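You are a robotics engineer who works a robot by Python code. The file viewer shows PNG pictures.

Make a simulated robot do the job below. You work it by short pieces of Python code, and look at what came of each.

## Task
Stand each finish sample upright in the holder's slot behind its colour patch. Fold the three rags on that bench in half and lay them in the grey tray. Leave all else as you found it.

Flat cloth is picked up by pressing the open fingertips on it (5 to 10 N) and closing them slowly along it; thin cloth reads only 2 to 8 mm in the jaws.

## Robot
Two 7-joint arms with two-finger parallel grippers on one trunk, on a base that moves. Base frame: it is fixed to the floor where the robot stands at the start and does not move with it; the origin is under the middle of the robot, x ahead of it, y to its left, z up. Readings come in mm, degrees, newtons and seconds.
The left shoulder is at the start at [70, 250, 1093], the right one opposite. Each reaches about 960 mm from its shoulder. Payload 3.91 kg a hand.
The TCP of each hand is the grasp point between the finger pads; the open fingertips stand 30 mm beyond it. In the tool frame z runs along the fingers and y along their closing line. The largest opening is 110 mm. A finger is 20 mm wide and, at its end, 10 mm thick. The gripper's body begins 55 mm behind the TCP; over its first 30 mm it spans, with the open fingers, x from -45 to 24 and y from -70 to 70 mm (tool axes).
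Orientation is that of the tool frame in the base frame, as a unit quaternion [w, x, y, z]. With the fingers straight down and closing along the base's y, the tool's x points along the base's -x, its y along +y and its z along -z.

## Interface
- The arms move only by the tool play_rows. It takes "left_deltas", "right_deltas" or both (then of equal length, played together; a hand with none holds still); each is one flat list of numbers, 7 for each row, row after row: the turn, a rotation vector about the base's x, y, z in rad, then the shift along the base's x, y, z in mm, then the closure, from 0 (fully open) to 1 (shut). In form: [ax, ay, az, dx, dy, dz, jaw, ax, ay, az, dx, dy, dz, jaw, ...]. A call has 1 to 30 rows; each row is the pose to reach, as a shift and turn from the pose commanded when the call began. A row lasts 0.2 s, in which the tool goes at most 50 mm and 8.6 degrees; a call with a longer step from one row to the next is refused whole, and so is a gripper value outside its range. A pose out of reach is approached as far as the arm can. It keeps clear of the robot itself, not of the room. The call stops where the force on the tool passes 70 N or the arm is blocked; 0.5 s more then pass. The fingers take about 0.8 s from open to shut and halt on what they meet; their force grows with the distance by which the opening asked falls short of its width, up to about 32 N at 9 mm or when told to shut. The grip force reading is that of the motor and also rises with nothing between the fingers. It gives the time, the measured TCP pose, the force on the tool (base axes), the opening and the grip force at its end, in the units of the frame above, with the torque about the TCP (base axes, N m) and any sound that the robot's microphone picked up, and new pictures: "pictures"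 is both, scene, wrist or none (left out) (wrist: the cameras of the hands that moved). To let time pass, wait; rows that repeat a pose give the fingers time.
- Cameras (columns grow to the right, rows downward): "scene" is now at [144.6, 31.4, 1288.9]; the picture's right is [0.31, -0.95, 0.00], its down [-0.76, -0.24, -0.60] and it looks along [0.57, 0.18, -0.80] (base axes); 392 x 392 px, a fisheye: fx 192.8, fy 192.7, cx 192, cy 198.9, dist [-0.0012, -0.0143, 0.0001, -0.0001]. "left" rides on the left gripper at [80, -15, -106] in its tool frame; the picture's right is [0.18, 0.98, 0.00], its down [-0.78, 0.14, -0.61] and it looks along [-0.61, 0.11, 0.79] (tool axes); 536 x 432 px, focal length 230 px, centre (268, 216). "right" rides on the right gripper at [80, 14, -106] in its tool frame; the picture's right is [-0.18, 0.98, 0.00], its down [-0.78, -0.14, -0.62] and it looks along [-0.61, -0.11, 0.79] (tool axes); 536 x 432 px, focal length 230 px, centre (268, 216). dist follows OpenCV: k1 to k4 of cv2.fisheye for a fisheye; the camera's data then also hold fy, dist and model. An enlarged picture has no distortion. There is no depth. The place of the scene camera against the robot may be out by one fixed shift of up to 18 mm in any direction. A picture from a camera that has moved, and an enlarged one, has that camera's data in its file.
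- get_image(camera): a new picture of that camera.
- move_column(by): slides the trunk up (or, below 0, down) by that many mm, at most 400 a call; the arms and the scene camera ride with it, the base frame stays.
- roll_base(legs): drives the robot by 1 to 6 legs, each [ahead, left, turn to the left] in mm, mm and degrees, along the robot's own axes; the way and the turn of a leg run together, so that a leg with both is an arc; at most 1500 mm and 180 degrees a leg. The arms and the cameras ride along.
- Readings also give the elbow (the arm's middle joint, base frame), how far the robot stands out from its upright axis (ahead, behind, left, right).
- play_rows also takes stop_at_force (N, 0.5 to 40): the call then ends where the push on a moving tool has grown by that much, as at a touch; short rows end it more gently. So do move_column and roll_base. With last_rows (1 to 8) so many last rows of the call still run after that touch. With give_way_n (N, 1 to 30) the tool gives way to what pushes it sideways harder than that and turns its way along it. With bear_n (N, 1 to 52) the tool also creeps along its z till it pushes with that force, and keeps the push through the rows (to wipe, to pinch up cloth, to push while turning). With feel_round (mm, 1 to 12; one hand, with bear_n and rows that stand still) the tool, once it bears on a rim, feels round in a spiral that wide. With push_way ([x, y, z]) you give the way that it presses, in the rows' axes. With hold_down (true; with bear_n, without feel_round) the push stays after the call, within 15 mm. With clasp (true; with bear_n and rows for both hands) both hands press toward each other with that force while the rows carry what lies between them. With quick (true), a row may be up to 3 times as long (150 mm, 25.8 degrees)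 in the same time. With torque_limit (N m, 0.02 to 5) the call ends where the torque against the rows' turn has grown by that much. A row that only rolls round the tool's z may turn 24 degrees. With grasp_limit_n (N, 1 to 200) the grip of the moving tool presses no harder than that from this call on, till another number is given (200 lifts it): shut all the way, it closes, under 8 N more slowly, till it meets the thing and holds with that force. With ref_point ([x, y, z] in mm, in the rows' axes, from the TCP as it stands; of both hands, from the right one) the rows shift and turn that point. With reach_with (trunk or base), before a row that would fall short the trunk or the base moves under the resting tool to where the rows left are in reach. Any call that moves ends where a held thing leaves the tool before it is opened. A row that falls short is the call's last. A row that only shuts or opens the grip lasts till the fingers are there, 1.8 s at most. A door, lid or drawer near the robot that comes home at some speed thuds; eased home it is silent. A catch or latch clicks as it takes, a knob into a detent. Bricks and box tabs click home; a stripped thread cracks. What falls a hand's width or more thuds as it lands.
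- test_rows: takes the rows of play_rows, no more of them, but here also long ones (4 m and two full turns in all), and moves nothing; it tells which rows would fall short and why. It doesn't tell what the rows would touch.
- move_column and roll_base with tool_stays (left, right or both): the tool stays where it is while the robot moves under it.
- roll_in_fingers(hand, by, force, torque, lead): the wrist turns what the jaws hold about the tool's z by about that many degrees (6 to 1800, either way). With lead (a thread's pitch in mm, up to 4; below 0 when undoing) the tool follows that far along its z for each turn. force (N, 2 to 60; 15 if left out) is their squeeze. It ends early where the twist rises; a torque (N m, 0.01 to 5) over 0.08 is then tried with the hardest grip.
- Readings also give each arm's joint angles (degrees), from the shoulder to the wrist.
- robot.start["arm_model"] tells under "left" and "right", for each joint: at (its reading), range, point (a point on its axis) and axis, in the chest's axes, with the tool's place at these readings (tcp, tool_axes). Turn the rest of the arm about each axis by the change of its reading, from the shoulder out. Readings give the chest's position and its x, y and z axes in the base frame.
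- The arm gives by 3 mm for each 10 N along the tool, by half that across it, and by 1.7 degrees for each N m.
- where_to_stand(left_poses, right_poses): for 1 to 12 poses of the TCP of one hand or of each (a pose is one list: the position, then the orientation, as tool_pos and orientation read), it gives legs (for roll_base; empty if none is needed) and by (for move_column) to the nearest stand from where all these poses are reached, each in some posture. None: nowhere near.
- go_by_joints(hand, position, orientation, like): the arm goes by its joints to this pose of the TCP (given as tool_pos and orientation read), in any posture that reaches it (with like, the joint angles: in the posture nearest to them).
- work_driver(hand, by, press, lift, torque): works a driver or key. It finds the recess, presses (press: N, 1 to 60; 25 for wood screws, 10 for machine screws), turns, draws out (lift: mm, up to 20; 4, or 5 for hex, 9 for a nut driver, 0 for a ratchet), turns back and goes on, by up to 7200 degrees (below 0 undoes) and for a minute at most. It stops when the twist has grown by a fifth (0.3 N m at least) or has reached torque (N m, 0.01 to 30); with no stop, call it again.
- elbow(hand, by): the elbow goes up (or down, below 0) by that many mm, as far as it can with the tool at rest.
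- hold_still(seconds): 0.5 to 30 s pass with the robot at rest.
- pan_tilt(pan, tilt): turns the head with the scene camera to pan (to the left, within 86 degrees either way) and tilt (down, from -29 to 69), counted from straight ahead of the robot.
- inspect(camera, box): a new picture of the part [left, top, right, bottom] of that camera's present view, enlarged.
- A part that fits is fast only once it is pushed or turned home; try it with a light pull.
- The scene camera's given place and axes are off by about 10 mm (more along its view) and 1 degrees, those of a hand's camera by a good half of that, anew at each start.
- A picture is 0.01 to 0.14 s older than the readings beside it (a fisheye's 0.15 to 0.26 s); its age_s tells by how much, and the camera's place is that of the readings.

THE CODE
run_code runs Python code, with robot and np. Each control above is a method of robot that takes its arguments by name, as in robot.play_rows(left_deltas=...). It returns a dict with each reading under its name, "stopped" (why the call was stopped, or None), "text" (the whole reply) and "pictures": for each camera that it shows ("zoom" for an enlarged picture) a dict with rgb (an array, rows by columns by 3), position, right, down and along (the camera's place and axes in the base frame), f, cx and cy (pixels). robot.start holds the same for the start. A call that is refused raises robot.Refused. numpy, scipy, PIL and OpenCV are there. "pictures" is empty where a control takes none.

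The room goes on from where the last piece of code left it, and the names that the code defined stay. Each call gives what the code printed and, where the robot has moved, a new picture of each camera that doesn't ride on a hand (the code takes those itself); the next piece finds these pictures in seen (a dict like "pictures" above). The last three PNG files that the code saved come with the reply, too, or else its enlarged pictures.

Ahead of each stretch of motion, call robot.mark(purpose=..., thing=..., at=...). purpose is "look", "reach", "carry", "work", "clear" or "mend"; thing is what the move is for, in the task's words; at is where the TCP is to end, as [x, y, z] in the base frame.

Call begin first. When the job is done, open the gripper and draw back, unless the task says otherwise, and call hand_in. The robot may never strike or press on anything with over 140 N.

Request:
begin()

```text
The code runs in /workdir/runs/start0.
clock: 0.0
left_tool_pos: [495.9, 512.0, 1060.2]
left_orientation: [0.004, -0.003, 1.0, -0.001]
left_force: [0.0, 0.0, 0.0]
left_moment: [0.0, 0.0, 0.0]
left_width: 110.1
left_gripper_force: 0.1
left_joint angles: [140.5, 76.0, -125.1, 101.3, 103.5, -101.4, 23.4]
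left_elbow: [150.0, 633.8, 1172.2]
right_tool_pos: [574.4, 43.7, 1052.2]
right_orientation: [-0.003, -0.002, 1.0, -0.003]
right_force: [0.0, 0.0, 0.0]
right_moment: [0.0, 0.0, 0.0]
right_width: 110.1
right_gripper_force: 0.1
right_joint angles: [104.9, 10.8, -87.3, 83.9, -75.8, 97.2, -106.0]
right_elbow: [453.1, -305.1, 1196.0]
trunk travel left (down, up): [-528.0, 412.0]
robot x, y, heading: [-0.7, 0.3, -0.2]
stands out: [620.0, 290.0, 710.0, 370.0]
chest position: [4.1, 2.1, 1092.3]
chest axes: [[1.0, 0.0, -0.0036], [0.0, 1.0, -0.0019], [0.0036, 0.0019, 1.0]]
head pan, tilt: [17.8, 52.8]
at 0 s; pictures: scene
```

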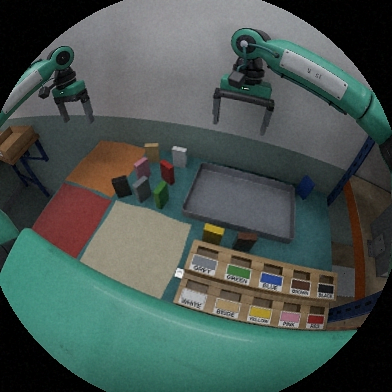

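```python
print(robot.start.keys())
print(robot.start['pictures']['scene'].keys())
for k,v in robot.start['pictures']['scene'].items():
    if k!='rgb': print(k,v)
print(robot.start['arm_model'])
z1=robot.inspect(camera='scene',box=[20,120,220,320])
z2=robot.inspect(camera='scene',box=[160,150,360,350])
z3=robot.inspect(camera='scene',box=[100,130,200,230])
for k,v in z1['pictures']['zoom'].items():
    print(k, v if k!='rgb' else v.shape)
print(z1['text'])
```

```text
dict_keys(['stopped', 'text', 'clock', 'left_tool_pos', 'left_orientation', 'left_force', 'left_moment', 'left_width', 'left_gripper_force', 'left_joint angles', 'left_elbow', 'right_tool_pos', 'right_orientation', 'right_force', 'right_moment', 'right_width', 'right_gripper_force', 'right_joint angles', 'right_elbow', 'trunk travel left (down, up)', 'robot x, y, heading', 'stands out', 'chest position', 'chest axes', 'head pan, tilt', 'pictures', 'arm_model'])
dict_keys(['position', 'right', 'down', 'along', 'f', 'cx', 'cy', 'fy', 'dist', 'model', 'age_s', 'rgb'])
position [ 144.6   31.4 1288.9]
right [ 3.063e-01 -9.519e-01  7.000e-04]
down [-0.7602 -0.245  -0.6018]
along [ 0.573   0.1838 -0.7987]
f 192.8
cx 192.0
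cy 198.9
fy 192.7
dist [-0.0012 -0.0143  0.0001 -0.0001]
model fisheye
age_s 0.181
{'left': {'at': [140.52, 76.0, -125.08, 101.3, 103.49, -101.35, 23.4], 'range': [[-66.0, 170.0], [-23.0, 147.0], [-147.0, 147.0], [2.0, 144.0], [-164.0, 164.0], [-115.0, 115.0], [-172.0, 172.0]], 'point': [[66.0, 172.3, 0.9], [66.0, 247.9, 1.0], [84.4, 364.3, 23.7], [146.2, 632.0, 81.7], [259.4, 604.6, 111.1], [485.6, 507.8, 163.6], [486.4, 507.9, 108.6]], 'axis': [[0.0, -1.0, -0.0019], [-0.7742, -0.0012, 0.633], [-0.1531, -0.9699, -0.1891], [0.2806, 0.1408, -0.9494], [-0.8991, 0.3847, -0.2087], [-0.3921, -0.9199, -0.0066], [-0.0137, -0.0014, 0.9999]], 'slides': [False, False, False, False, False, False, False], 'tcp': [488.2, 508.1, -26.4], 'tool_axes': [[-0.9999, -0.0055, -0.0137], [-0.0055, 1.0, 0.0013], [0.0137, 0.0014, -0.9999]]}, 'right': {'at': [104.89, 10.8, -87.31, 83.87, -75.83, 97.16, -105.97], 'range': [[-66.0, 170.0], [-23.0, 147.0], [-147.0, 147.0], [2.0, 144.0], [-164.0, 164.0], [-115.0, 115.0], [-172.0, 172.0]], 'point': [[66.0, -176.5, 0.2], [66.0, -252.1, 0.1], [179.8, -274.6, 30.8], [448.7, -307.6, 104.2], [499.1, -200.3, 123.6], [566.7, 40.1, 154.5], [566.7, 39.9, 99.5]], 'axis': [[0.0, -1.0, -0.0019], [0.2605, 0.0018, -0.9655], [0.9484, -0.1879, 0.2555], [-0.2687, -0.048, 0.962], [0.2688, 0.9553, 0.1227], [-0.9626, 0.271, -0.0008], [0.0003, -0.0021, -1.0]], 'slides': [False, False, False, False, False, False, False], 'tcp': [566.8, 39.6, -35.5], 'tool_axes': [[-1.0, -0.0043, -0.0003], [-0.0043, 1.0, -0.0021], [0.0003, -0.0021, -1.0]]}}
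position [ 144.6   31.4 1288.9]
right [ 3.063e-01 -9.519e-01  7.000e-04]
down [-0.7602 -0.245  -0.6018]
along [ 0.573   0.1838 -0.7987]
f 211.9
cx 355.7
cy 138.8
age_s 0.181
rgb (392, 392, 3)
1.10 times; it has an f, cx and cy of its own
at 0 s; pictures: 002_zoom.png, 003_zoom.png, 004_zoom.png
```

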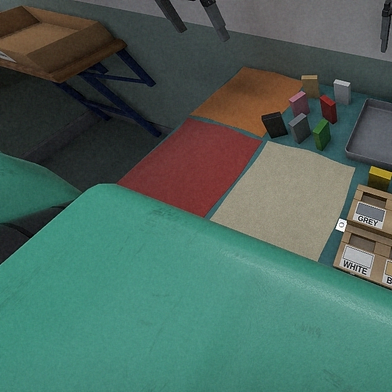

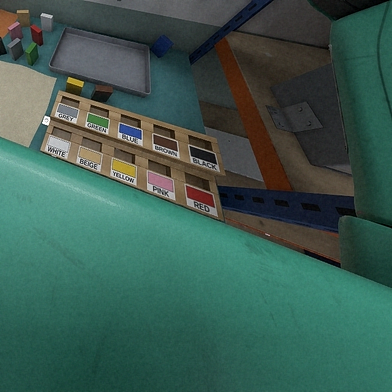

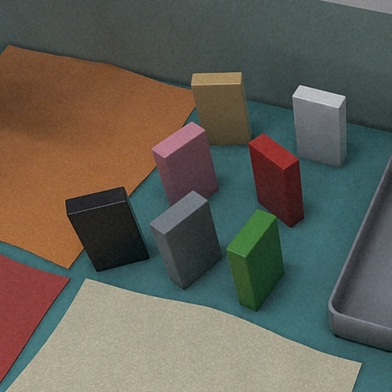

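```python
from PIL import Image
import cv2, os
def save(img,name,scale=2):
    im=Image.fromarray(img)
    if scale!=1: im=im.resize((im.width*scale,im.height*scale),Image.LANCZOS)
    im.save(name)
L0=robot.get_image(camera='left')['pictures']['left']
R0=robot.get_image(camera='right')['pictures']['right']
S0=robot.get_image(camera='scene')['pictures']['scene']
for p in (L0,R0):
    print({k:v for k,v in p.items() if k!='rgb'})
save(L0['rgb'],'L0.png');save(R0['rgb'],'R0.png');save(S0['rgb'],'S0.png',3)
```

```text
{'position': array([ 414.3,  497.3, 1164.3]), 'right': array([-0.1846,  0.9828, -0.0042]), 'down': array([0.7706, 0.1474, 0.62  ]), 'along': array([ 0.61  ,  0.1111, -0.7846]), 'f': 229.6, 'cx': 268.0, 'cy': 216.0, 'age_s': 0.093}
{'position': array([ 495.5,   57.3, 1158.1]), 'right': array([ 0.1729,  0.9849, -0.0078]), 'down': array([ 0.7805, -0.1321,  0.6109]), 'along': array([ 0.6007, -0.1118, -0.7916]), 'f': 229.6, 'cx': 268.0, 'cy': 216.0, 'age_s': 0.105}
at 0 s; pictures: L0.png, R0.png, S0.png
```

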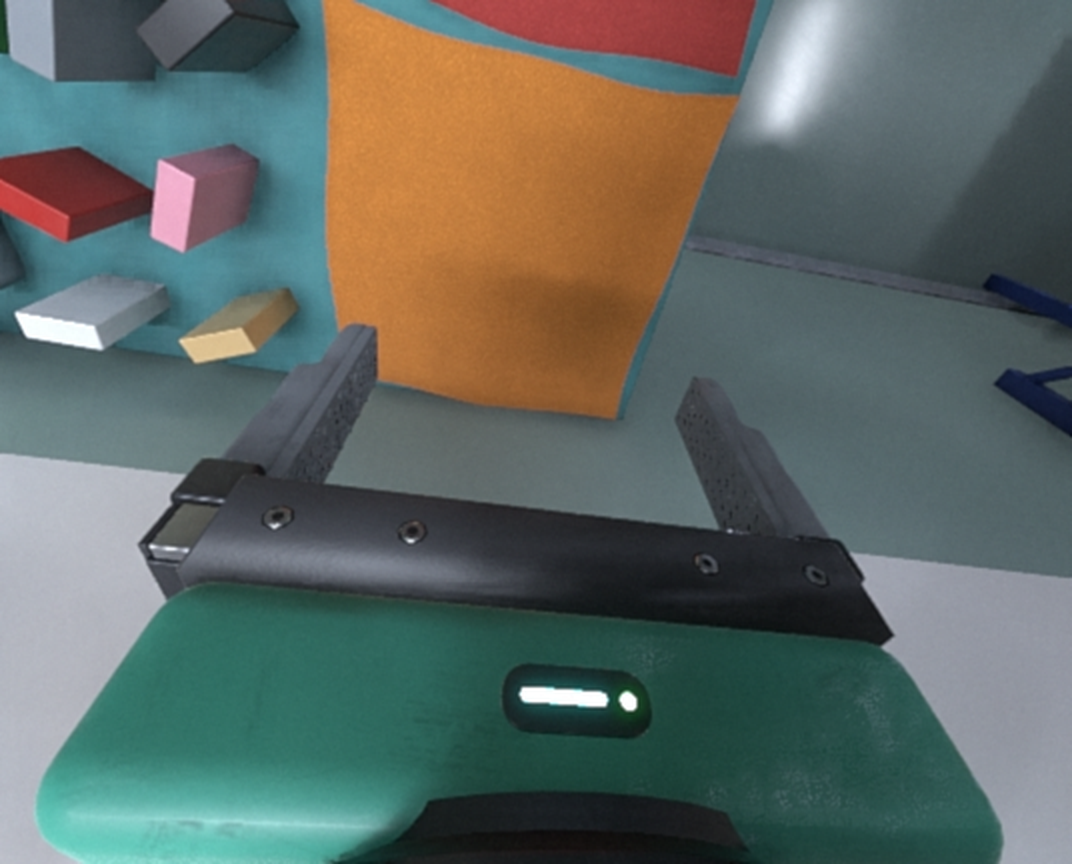

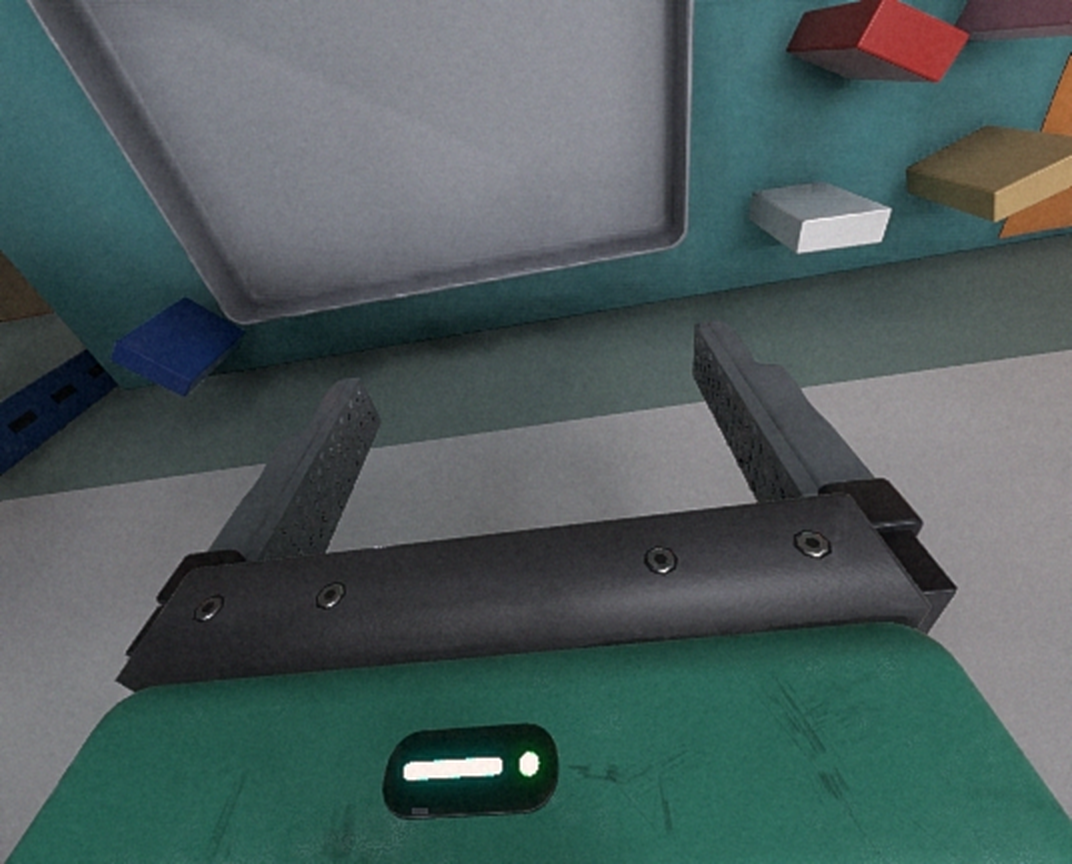

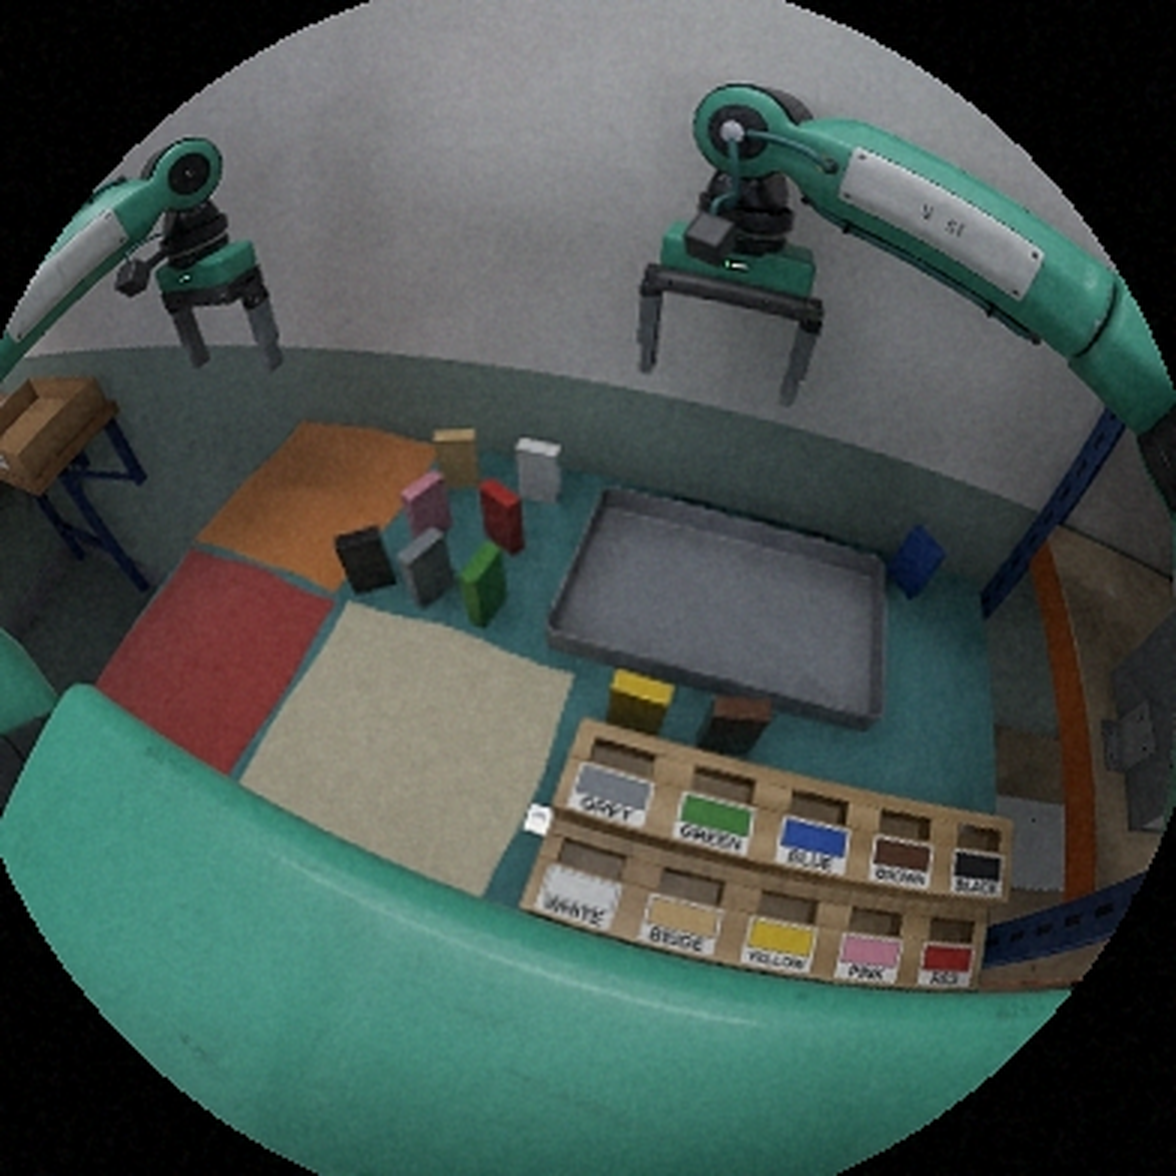

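```python
def zoom(cam,box,name=None,scale=2):
    p=robot.inspect(camera=cam,box=[int(b) for b in box])['pictures']['zoom']
    if name: save(p['rgb'],name,scale)
    return p
Zh1=zoom('scene',[165,215,265,315],'Zh1.png',3)
Zh2=zoom('scene',[245,235,345,335],'Zh2.png',3)
Zs=zoom('scene',[105,135,195,225],'Zs.png',3)
for p in (Zh1,Zh2,Zs): print({k:v for k,v in p.items() if k!='rgb'},p['rgb'].shape)
```

```text
{'position': array([ 144.6,   31.4, 1288.9]), 'right': array([ 3.063e-01, -9.519e-01,  7.000e-04]), 'down': array([-0.7602, -0.245 , -0.6018]), 'along': array([ 0.573 ,  0.1838, -0.7987]), 'f': 603.0, 'cx': 105.3, 'cy': -51.1, 'age_s': 0.181} (392, 392, 3)
{'position': array([ 144.6,   31.4, 1288.9]), 'right': array([ 3.063e-01, -9.519e-01,  7.000e-04]), 'down': array([-0.7602, -0.245 , -0.6018]), 'along': array([ 0.573 ,  0.1838, -0.7987]), 'f': 346.7, 'cx': -99.2, 'cy': -56.4, 'age_s': 0.181} (392, 392, 3)
{'position': array([ 144.6,   31.4, 1288.9]), 'right': array([ 3.063e-01, -9.519e-01,  7.000e-04]), 'down': array([-0.7602, -0.245 , -0.6018]), 'along': array([ 0.573 ,  0.1838, -0.7987]), 'f': 750.9, 'cx': 379.7, 'cy': 280.3, 'age_s': 0.181} (392, 392, 3)
at 0 s; pictures: Zh1.png, Zh2.png, Zs.png
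```

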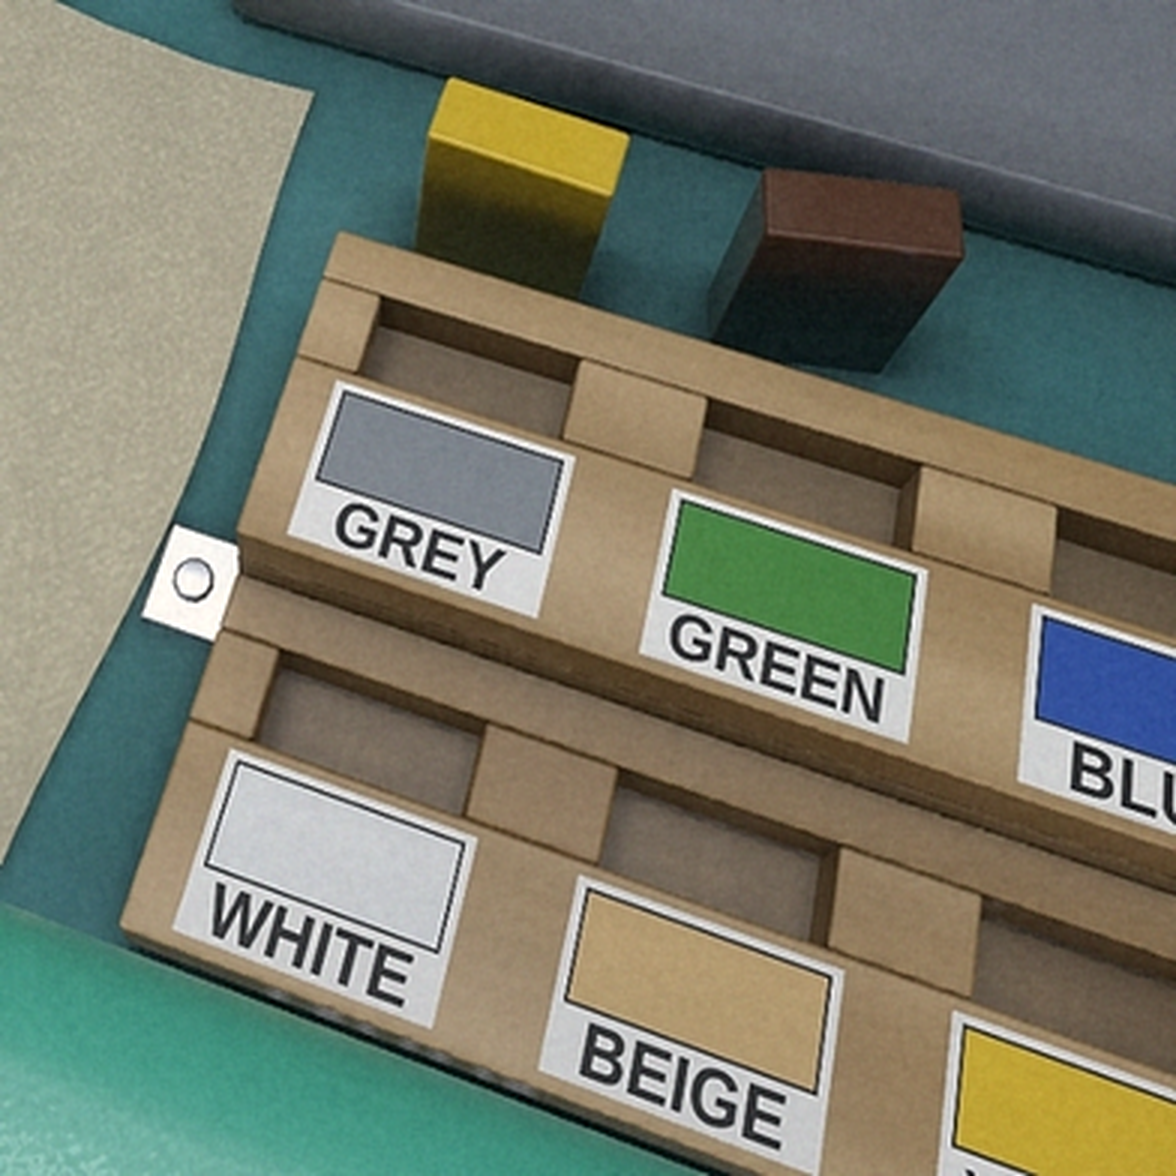

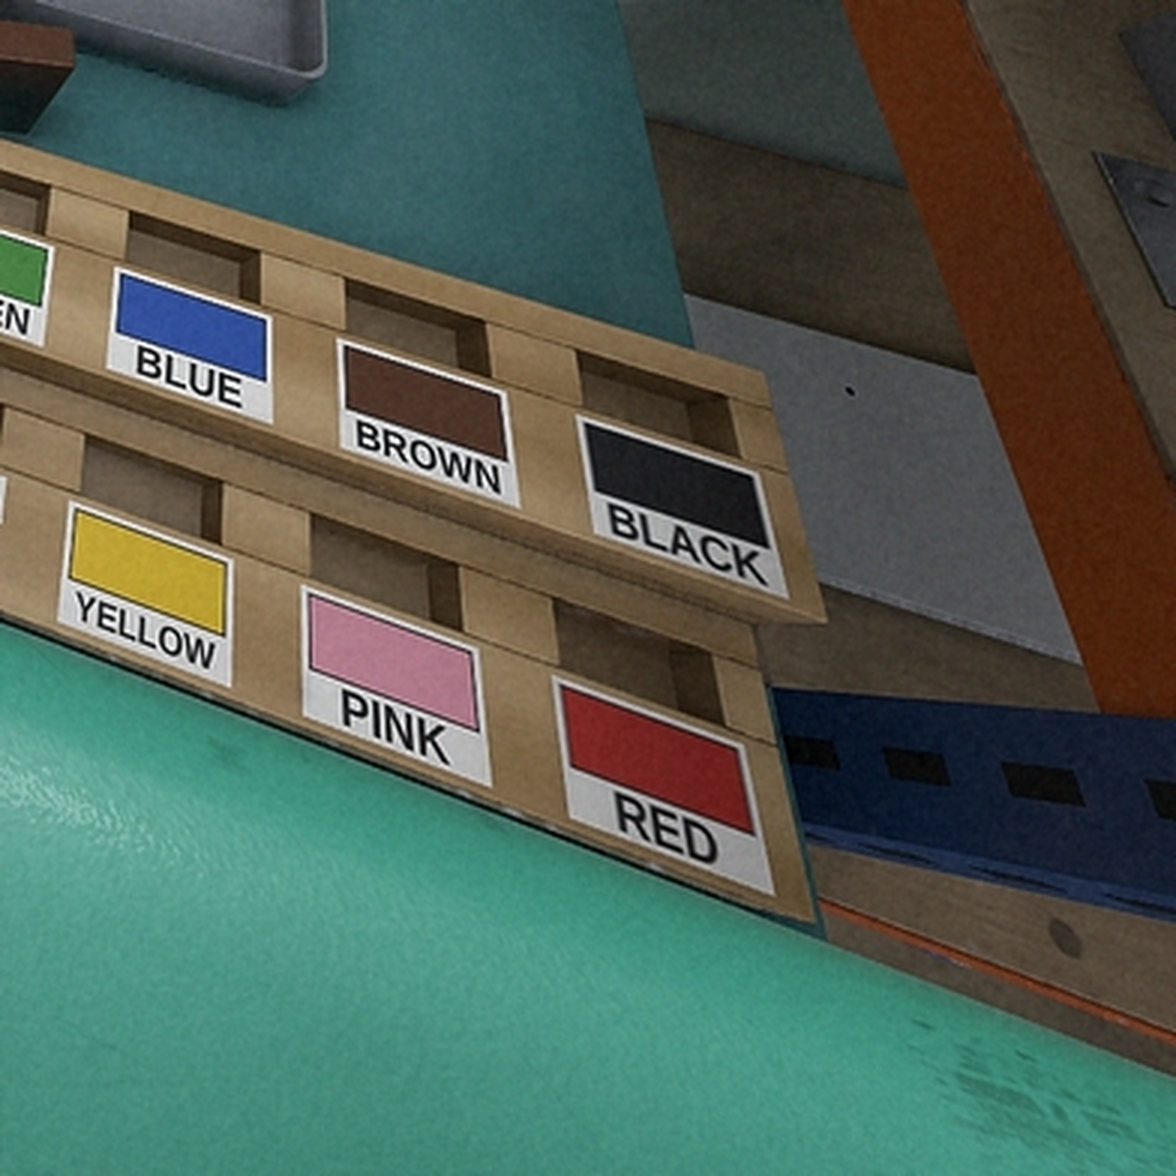

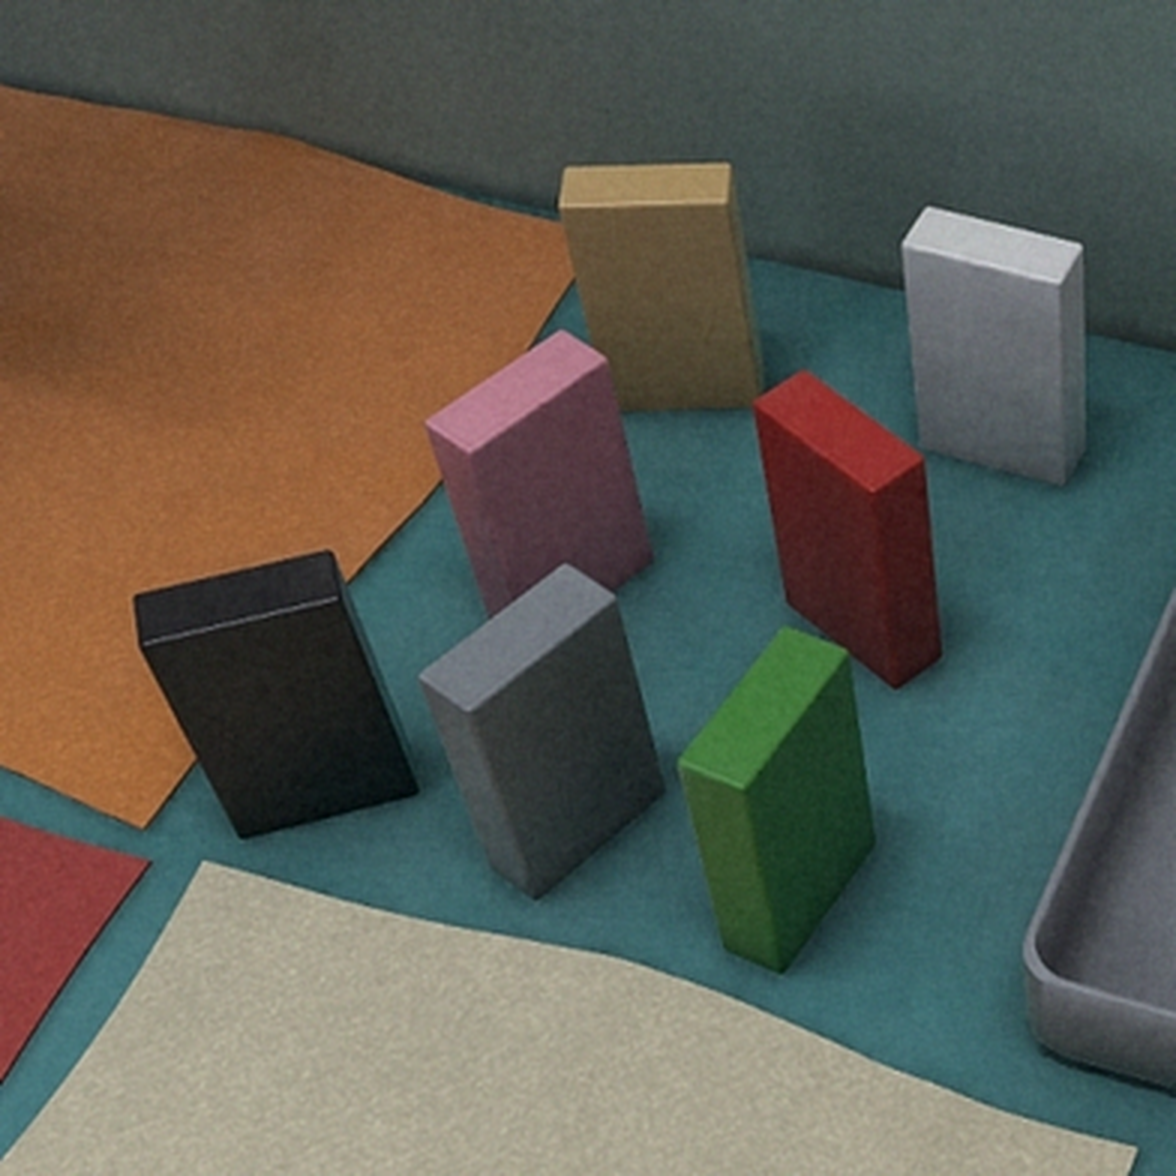

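```python
ZL=zoom('left',[0,0,200,200],'ZL.png',2)
ZR=zoom('right',[336,0,536,160],'ZR.png',2)
ZR2=zoom('right',[20,110,160,222],'ZR2.png',2)
for p in (ZL,ZR,ZR2): print({k:v for k,v in p.items() if k!='rgb'},p['rgb'].shape)
```

```text
{'position': array([ 414.3,  497.3, 1164.3]), 'right': array([-0.1846,  0.9828, -0.0042]), 'down': array([0.7706, 0.1474, 0.62  ]), 'along': array([ 0.61  ,  0.1111, -0.7846]), 'f': 495.9, 'cx': 578.9, 'cy': 466.6, 'age_s': 0.093} (432, 536, 3)
{'position': array([ 495.5,   57.3, 1158.1]), 'right': array([ 0.1729,  0.9849, -0.0078]), 'down': array([ 0.7805, -0.1321,  0.6109]), 'along': array([ 0.6007, -0.1118, -0.7916]), 'f': 615.3, 'cx': -182.2, 'cy': 578.9, 'age_s': 0.105} (432, 536, 3)
{'position': array([ 495.5,   57.3, 1158.1]), 'right': array([ 0.1729,  0.9849, -0.0078]), 'down': array([ 0.7805, -0.1321,  0.6109]), 'along': array([ 0.6007, -0.1118, -0.7916]), 'f': 878.9, 'cx': 949.5, 'cy': 407.4, 'age_s': 0.105} (432, 536, 3)
at 0 s; pictures: ZL.png, ZR.png, ZR2.png
```

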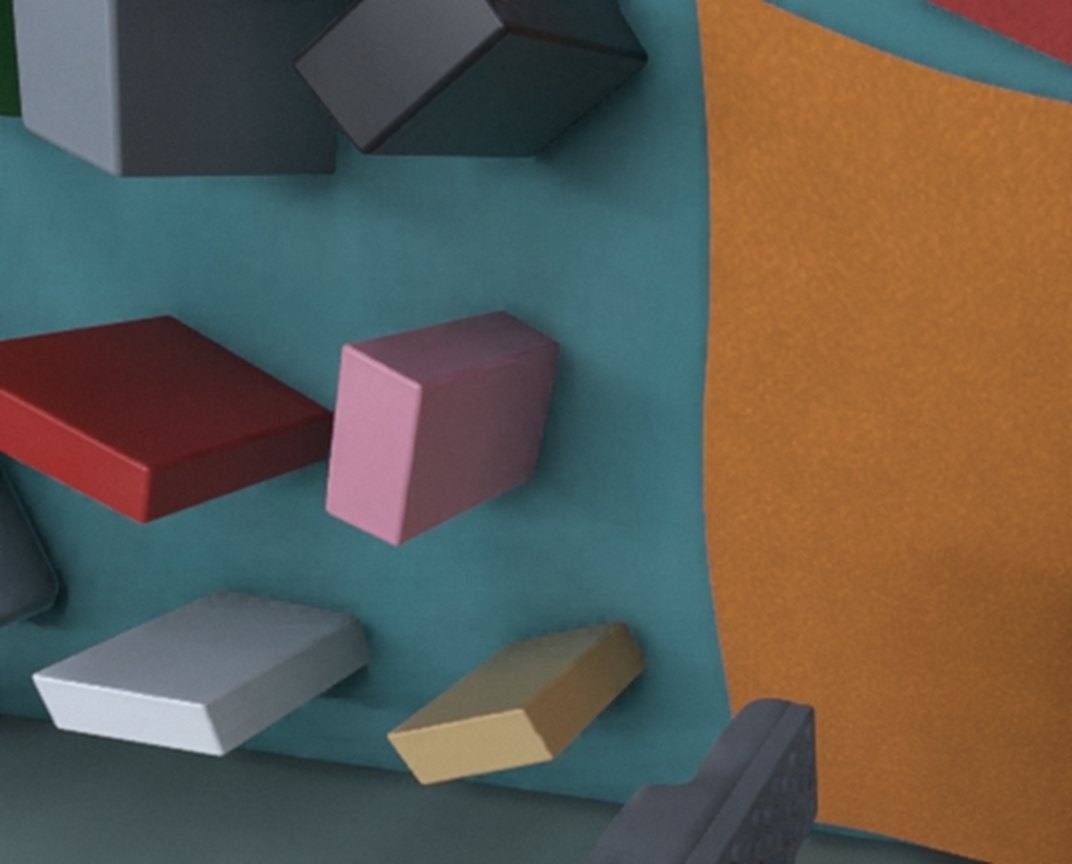

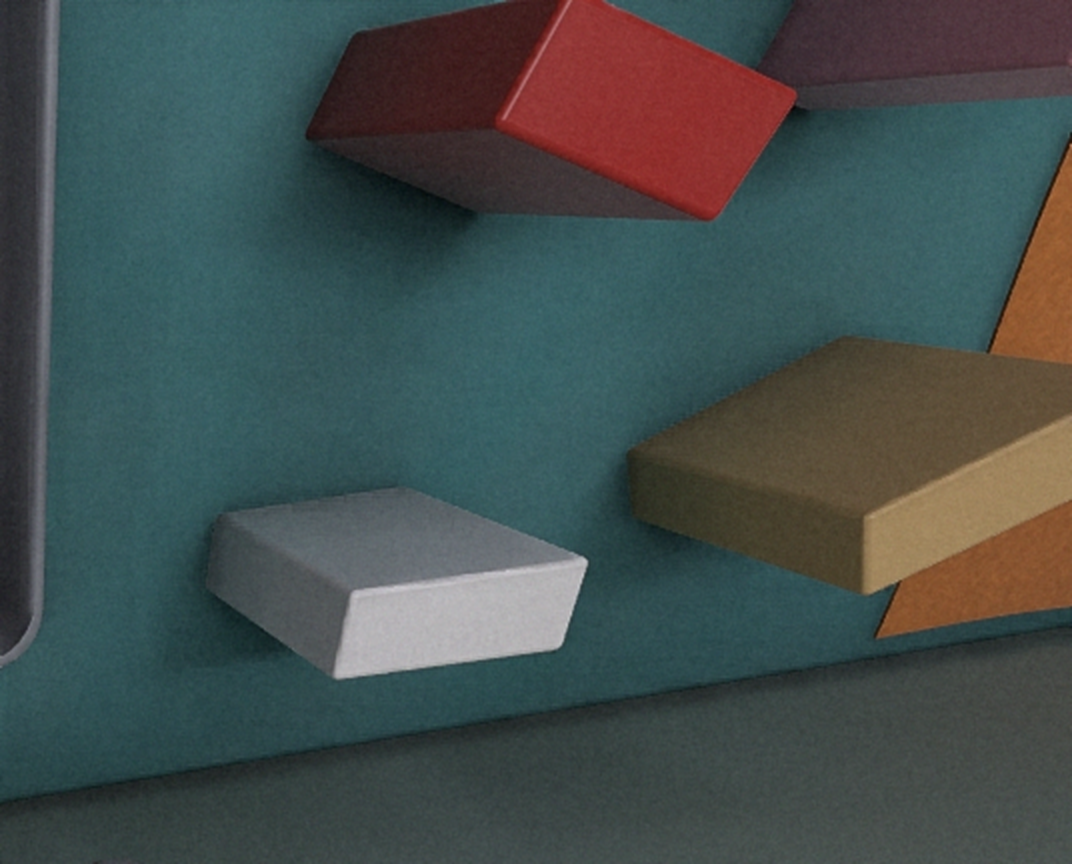

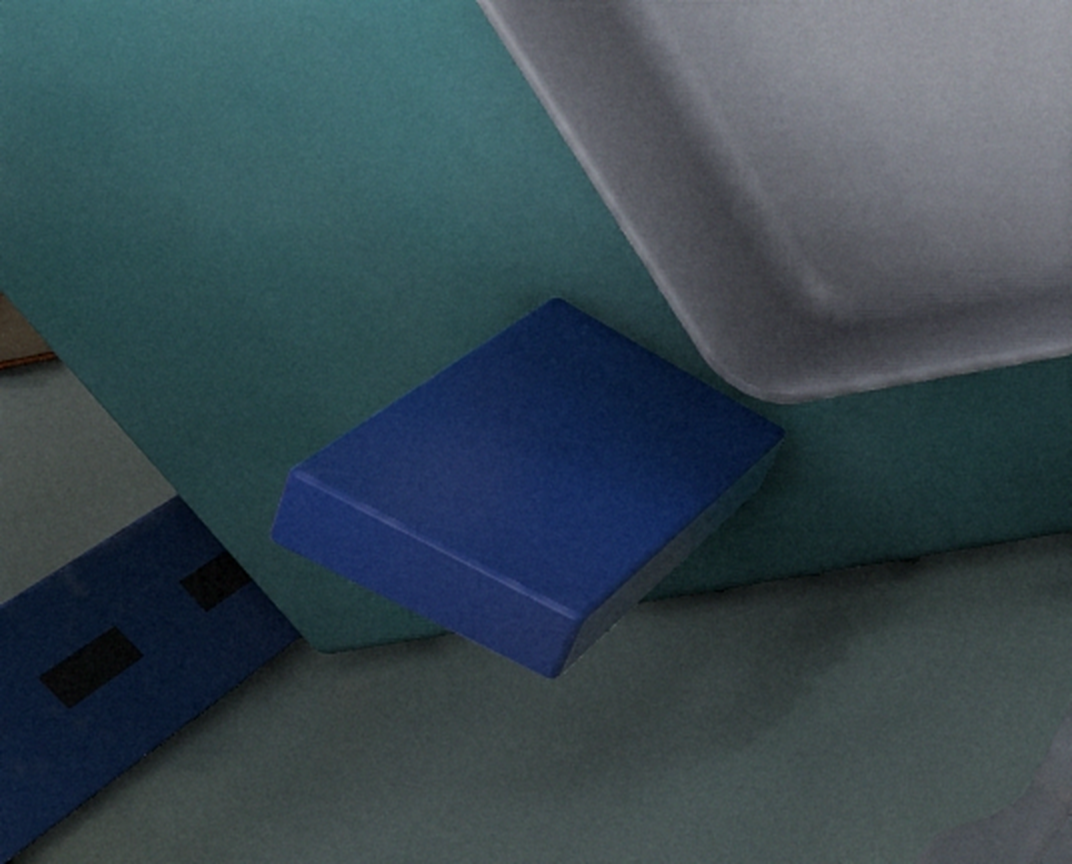

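```python
from scipy.spatial.transform import Rotation as Rot
from scipy.optimize import least_squares
def camR(p):
    M=np.array([p['right'],p['down'],p['along']],float).T
    U,_,Vt=np.linalg.svd(M); return U@Vt
def ray(p,u,v,corr=None):
    R=camR(p); o=np.array(p['position'],float)
    if p.get('model')=='fisheye':
        K=np.array([[p['f'],0,p['cx']],[0,p['fy'],p['cy']],[0,0,1]])
        xd=(u-p['cx'])/p['f']; yd=(v-p['cy'])/p['fy']; rd=np.hypot(xd,yd); th=rd
        k=p['dist']
        for _ in range(20): th=rd/(1+k[0]*th**2+k[1]*th**4+k[2]*th**6+k[3]*th**8)
        d=np.array([np.sin(th)*xd/max(rd,1e-9),np.sin(th)*yd/max(rd,1e-9),np.cos(th)])
    else:
        d=np.array([(u-p['cx'])/p['f'],(v-p['cy'])/p['f'],1.0])
    if corr is not None:
        o=o+R@corr[:3]; R=R@Rot.from_rotvec(corr[3:]).as_matrix()
    d=R@d
    return o,d/np.linalg.norm(d)
def proj(p,X,corr=None):
    R=camR(p); o=np.array(p['position'],float)
    if corr is not None:
        o=o+R@corr[:3]; R=R@Rot.from_rotvec(corr[3:]).as_matrix()
    c=(np.atleast_2d(X)-o)@R
    if p.get('model')=='fisheye':
        r=np.hypot(c[:,0],c[:,1]); th=np.arctan2(r,c[:,2]); k=p['dist']
        td=th*(1+k[0]*th**2+k[1]*th**4+k[2]*th**6+k[3]*th**8)
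        return np.stack([p['cx']+p['f']*td*c[:,0]/r,p['cy']+p['fy']*td*c[:,1]/r],1)
    return np.stack([p['cx']+p['f']*c[:,0]/c[:,2],p['cy']+p['f']*c[:,1]/c[:,2]],1)
def onz(p,u,v,z,corr=None):
    o,d=ray(p,u,v,corr); return o+d*(z-o[2])/d[2]
def tri(rays):
    A=np.zeros((3,3));b=np.zeros(3)
    for o,d in rays:
        M=np.eye(3)-np.outer(d,d);A+=M;b+=M@o
    X=np.linalg.solve(A,b)
    return X,[round(float(np.linalg.norm(np.cross(X-o,d))),1) for o,d in rays]
np.set_printoptions(precision=1,suppress=True,linewidth=150)
# white top corners
for s,l,r in [((929,207),(222,756),(561,648)),((1083,244),(55,728),(333,680)),((1061,283),(32,675),(351,591)),((902,245),(208,704),(587,557)),((1063,486),(228,591),(219,515)),((920,448),(358,618),(400,487))]:
    print(tri([ray(Zs,s[0]/3,s[1]/3),ray(ZL,l[0]/2,l[1]/2),ray(ZR,r[0]/2,r[1]/2)]), tri([ray(ZL,l[0]/2,l[1]/2),ray(ZR,r[0]/2,r[1]/2)]))
Zb=zoom('scene',[275,160,335,220],'Zb.png',2)
Zt=zoom('scene',[175,150,305,280],'Zt.png',3)
Zr=zoom('scene',[25,130,200,305],'Zr.png',3)
```

```text
(array([607.6, 238.9, 894.1]), [8.7, 3.9, 11.2]) (array([607.5, 236.9, 887. ]), [6.6, 6.6])
(array([606.1, 193.3, 894.4]), [8.3, 4.4, 11.3]) (array([606.3, 190.4, 887.2]), [6.8, 6.8])
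(array([588.9, 194. , 894.1]), [8.4, 4.7, 11.5]) (array([588.7, 191.3, 886.7]), [7.0, 7.0])
(array([590.5, 240.1, 893.2]), [9.1, 4.2, 11.6]) (array([590.2, 237.9, 885.6]), [6.7, 6.7])
(array([589.1, 195.1, 820.1]), [8.2, 5.8, 12.6]) (array([589.2, 192. , 811.1]), [8.0, 8.0])
(array([589.9, 238.9, 821.4]), [8.8, 5.5, 13.2]) (array([590.3, 235.5, 812.2]), [8.2, 8.2])
at 0 s; pictures: Zb.png, Zt.png, Zr.png
```

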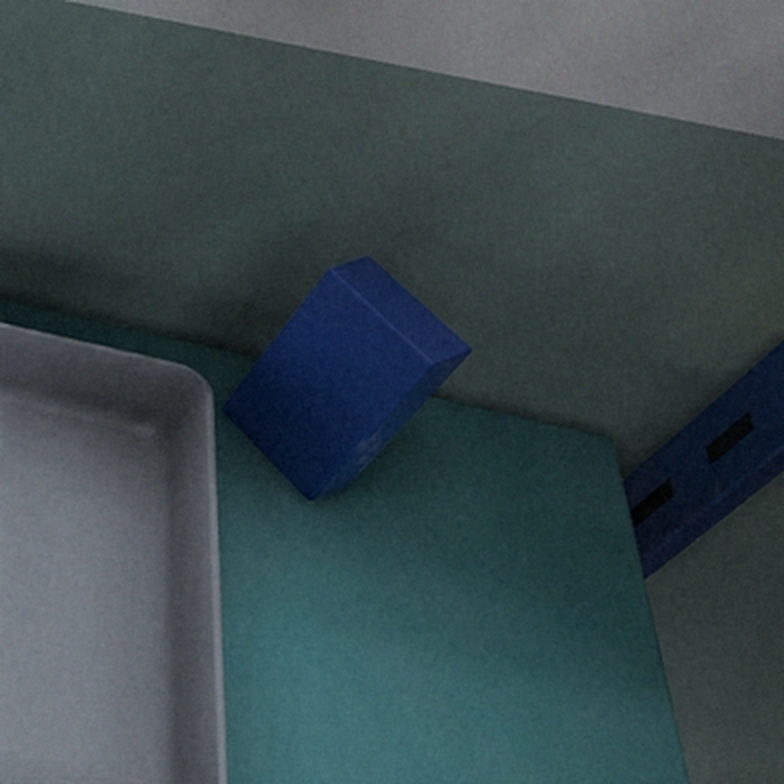

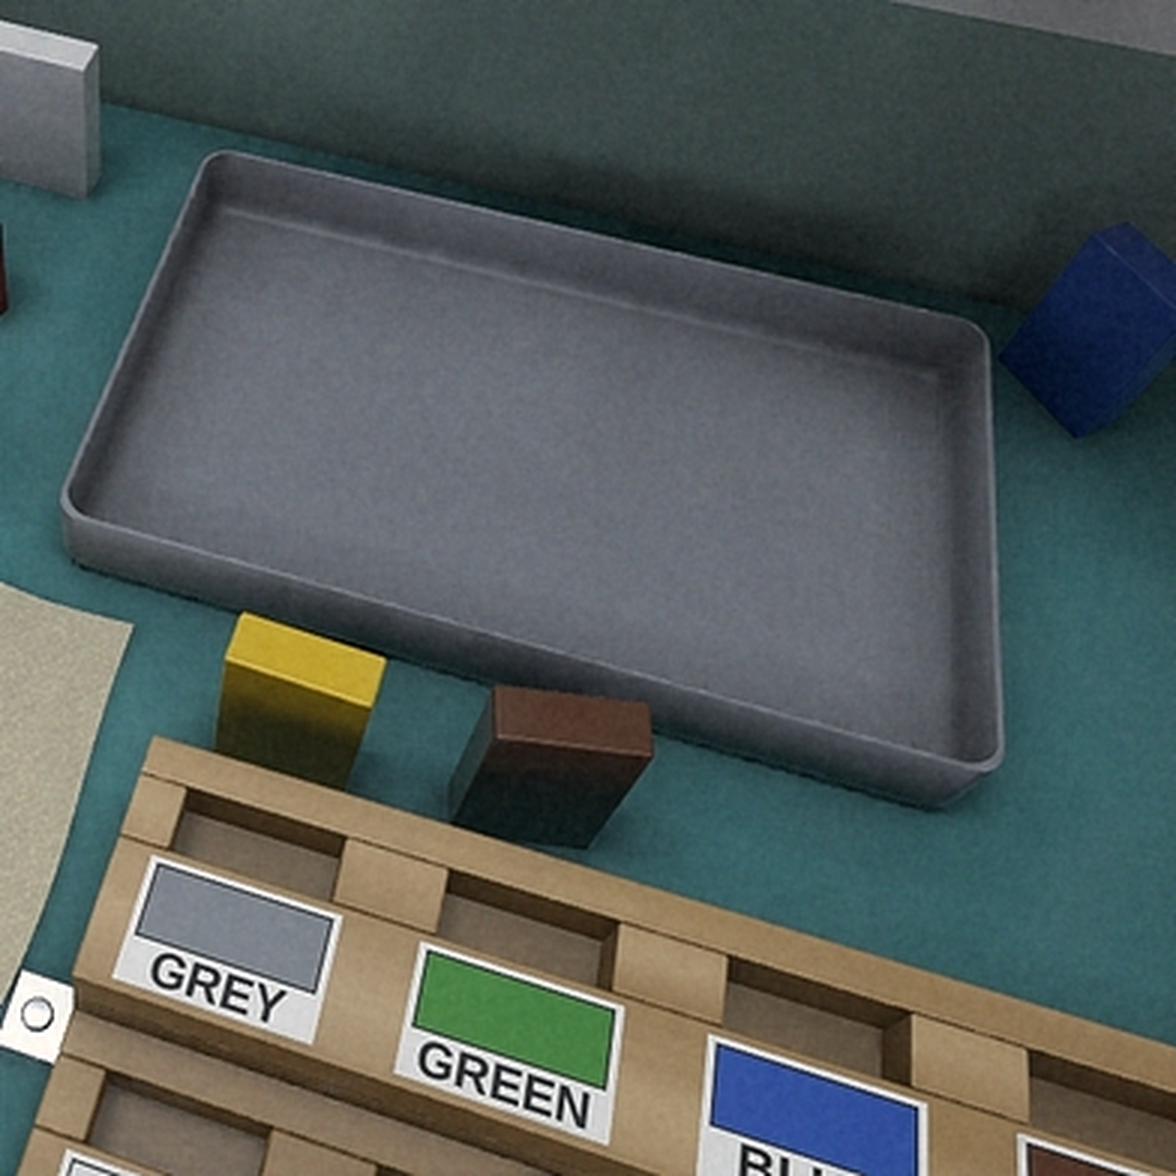

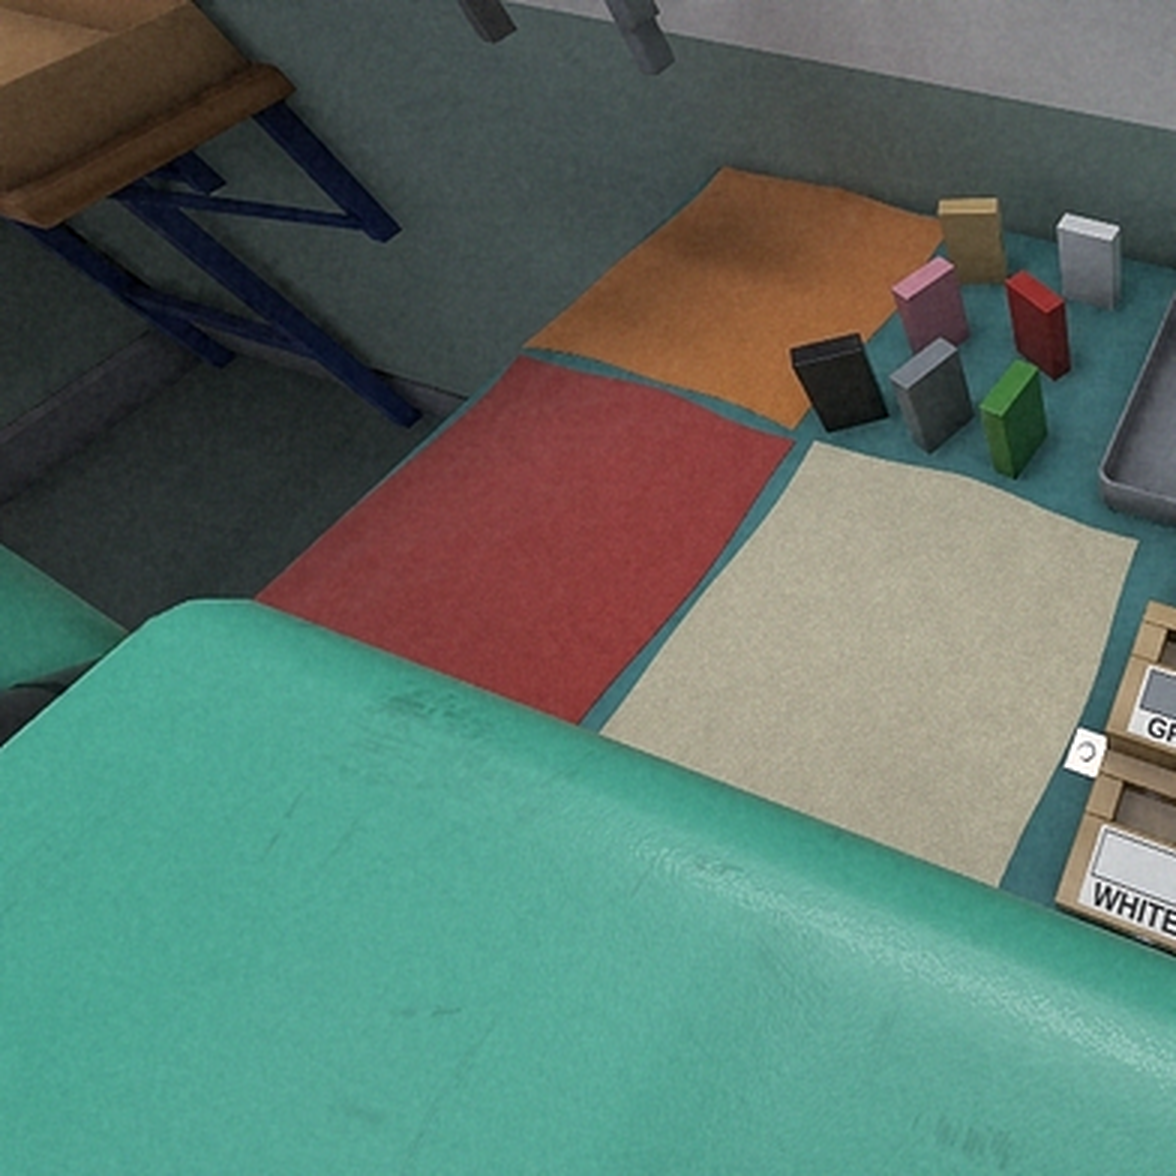

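```python
Zf1=zoom('scene',[205,75,285,155],'Zf1.png',2)
Zf2=zoom('scene',[40,70,110,140],'Zf2.png',2)
Zf3=zoom('right',[130,140,410,300],'Zf3.png',2)
```

```text
at 0 s; pictures: Zf1.png, Zf2.png, Zf3.png
```

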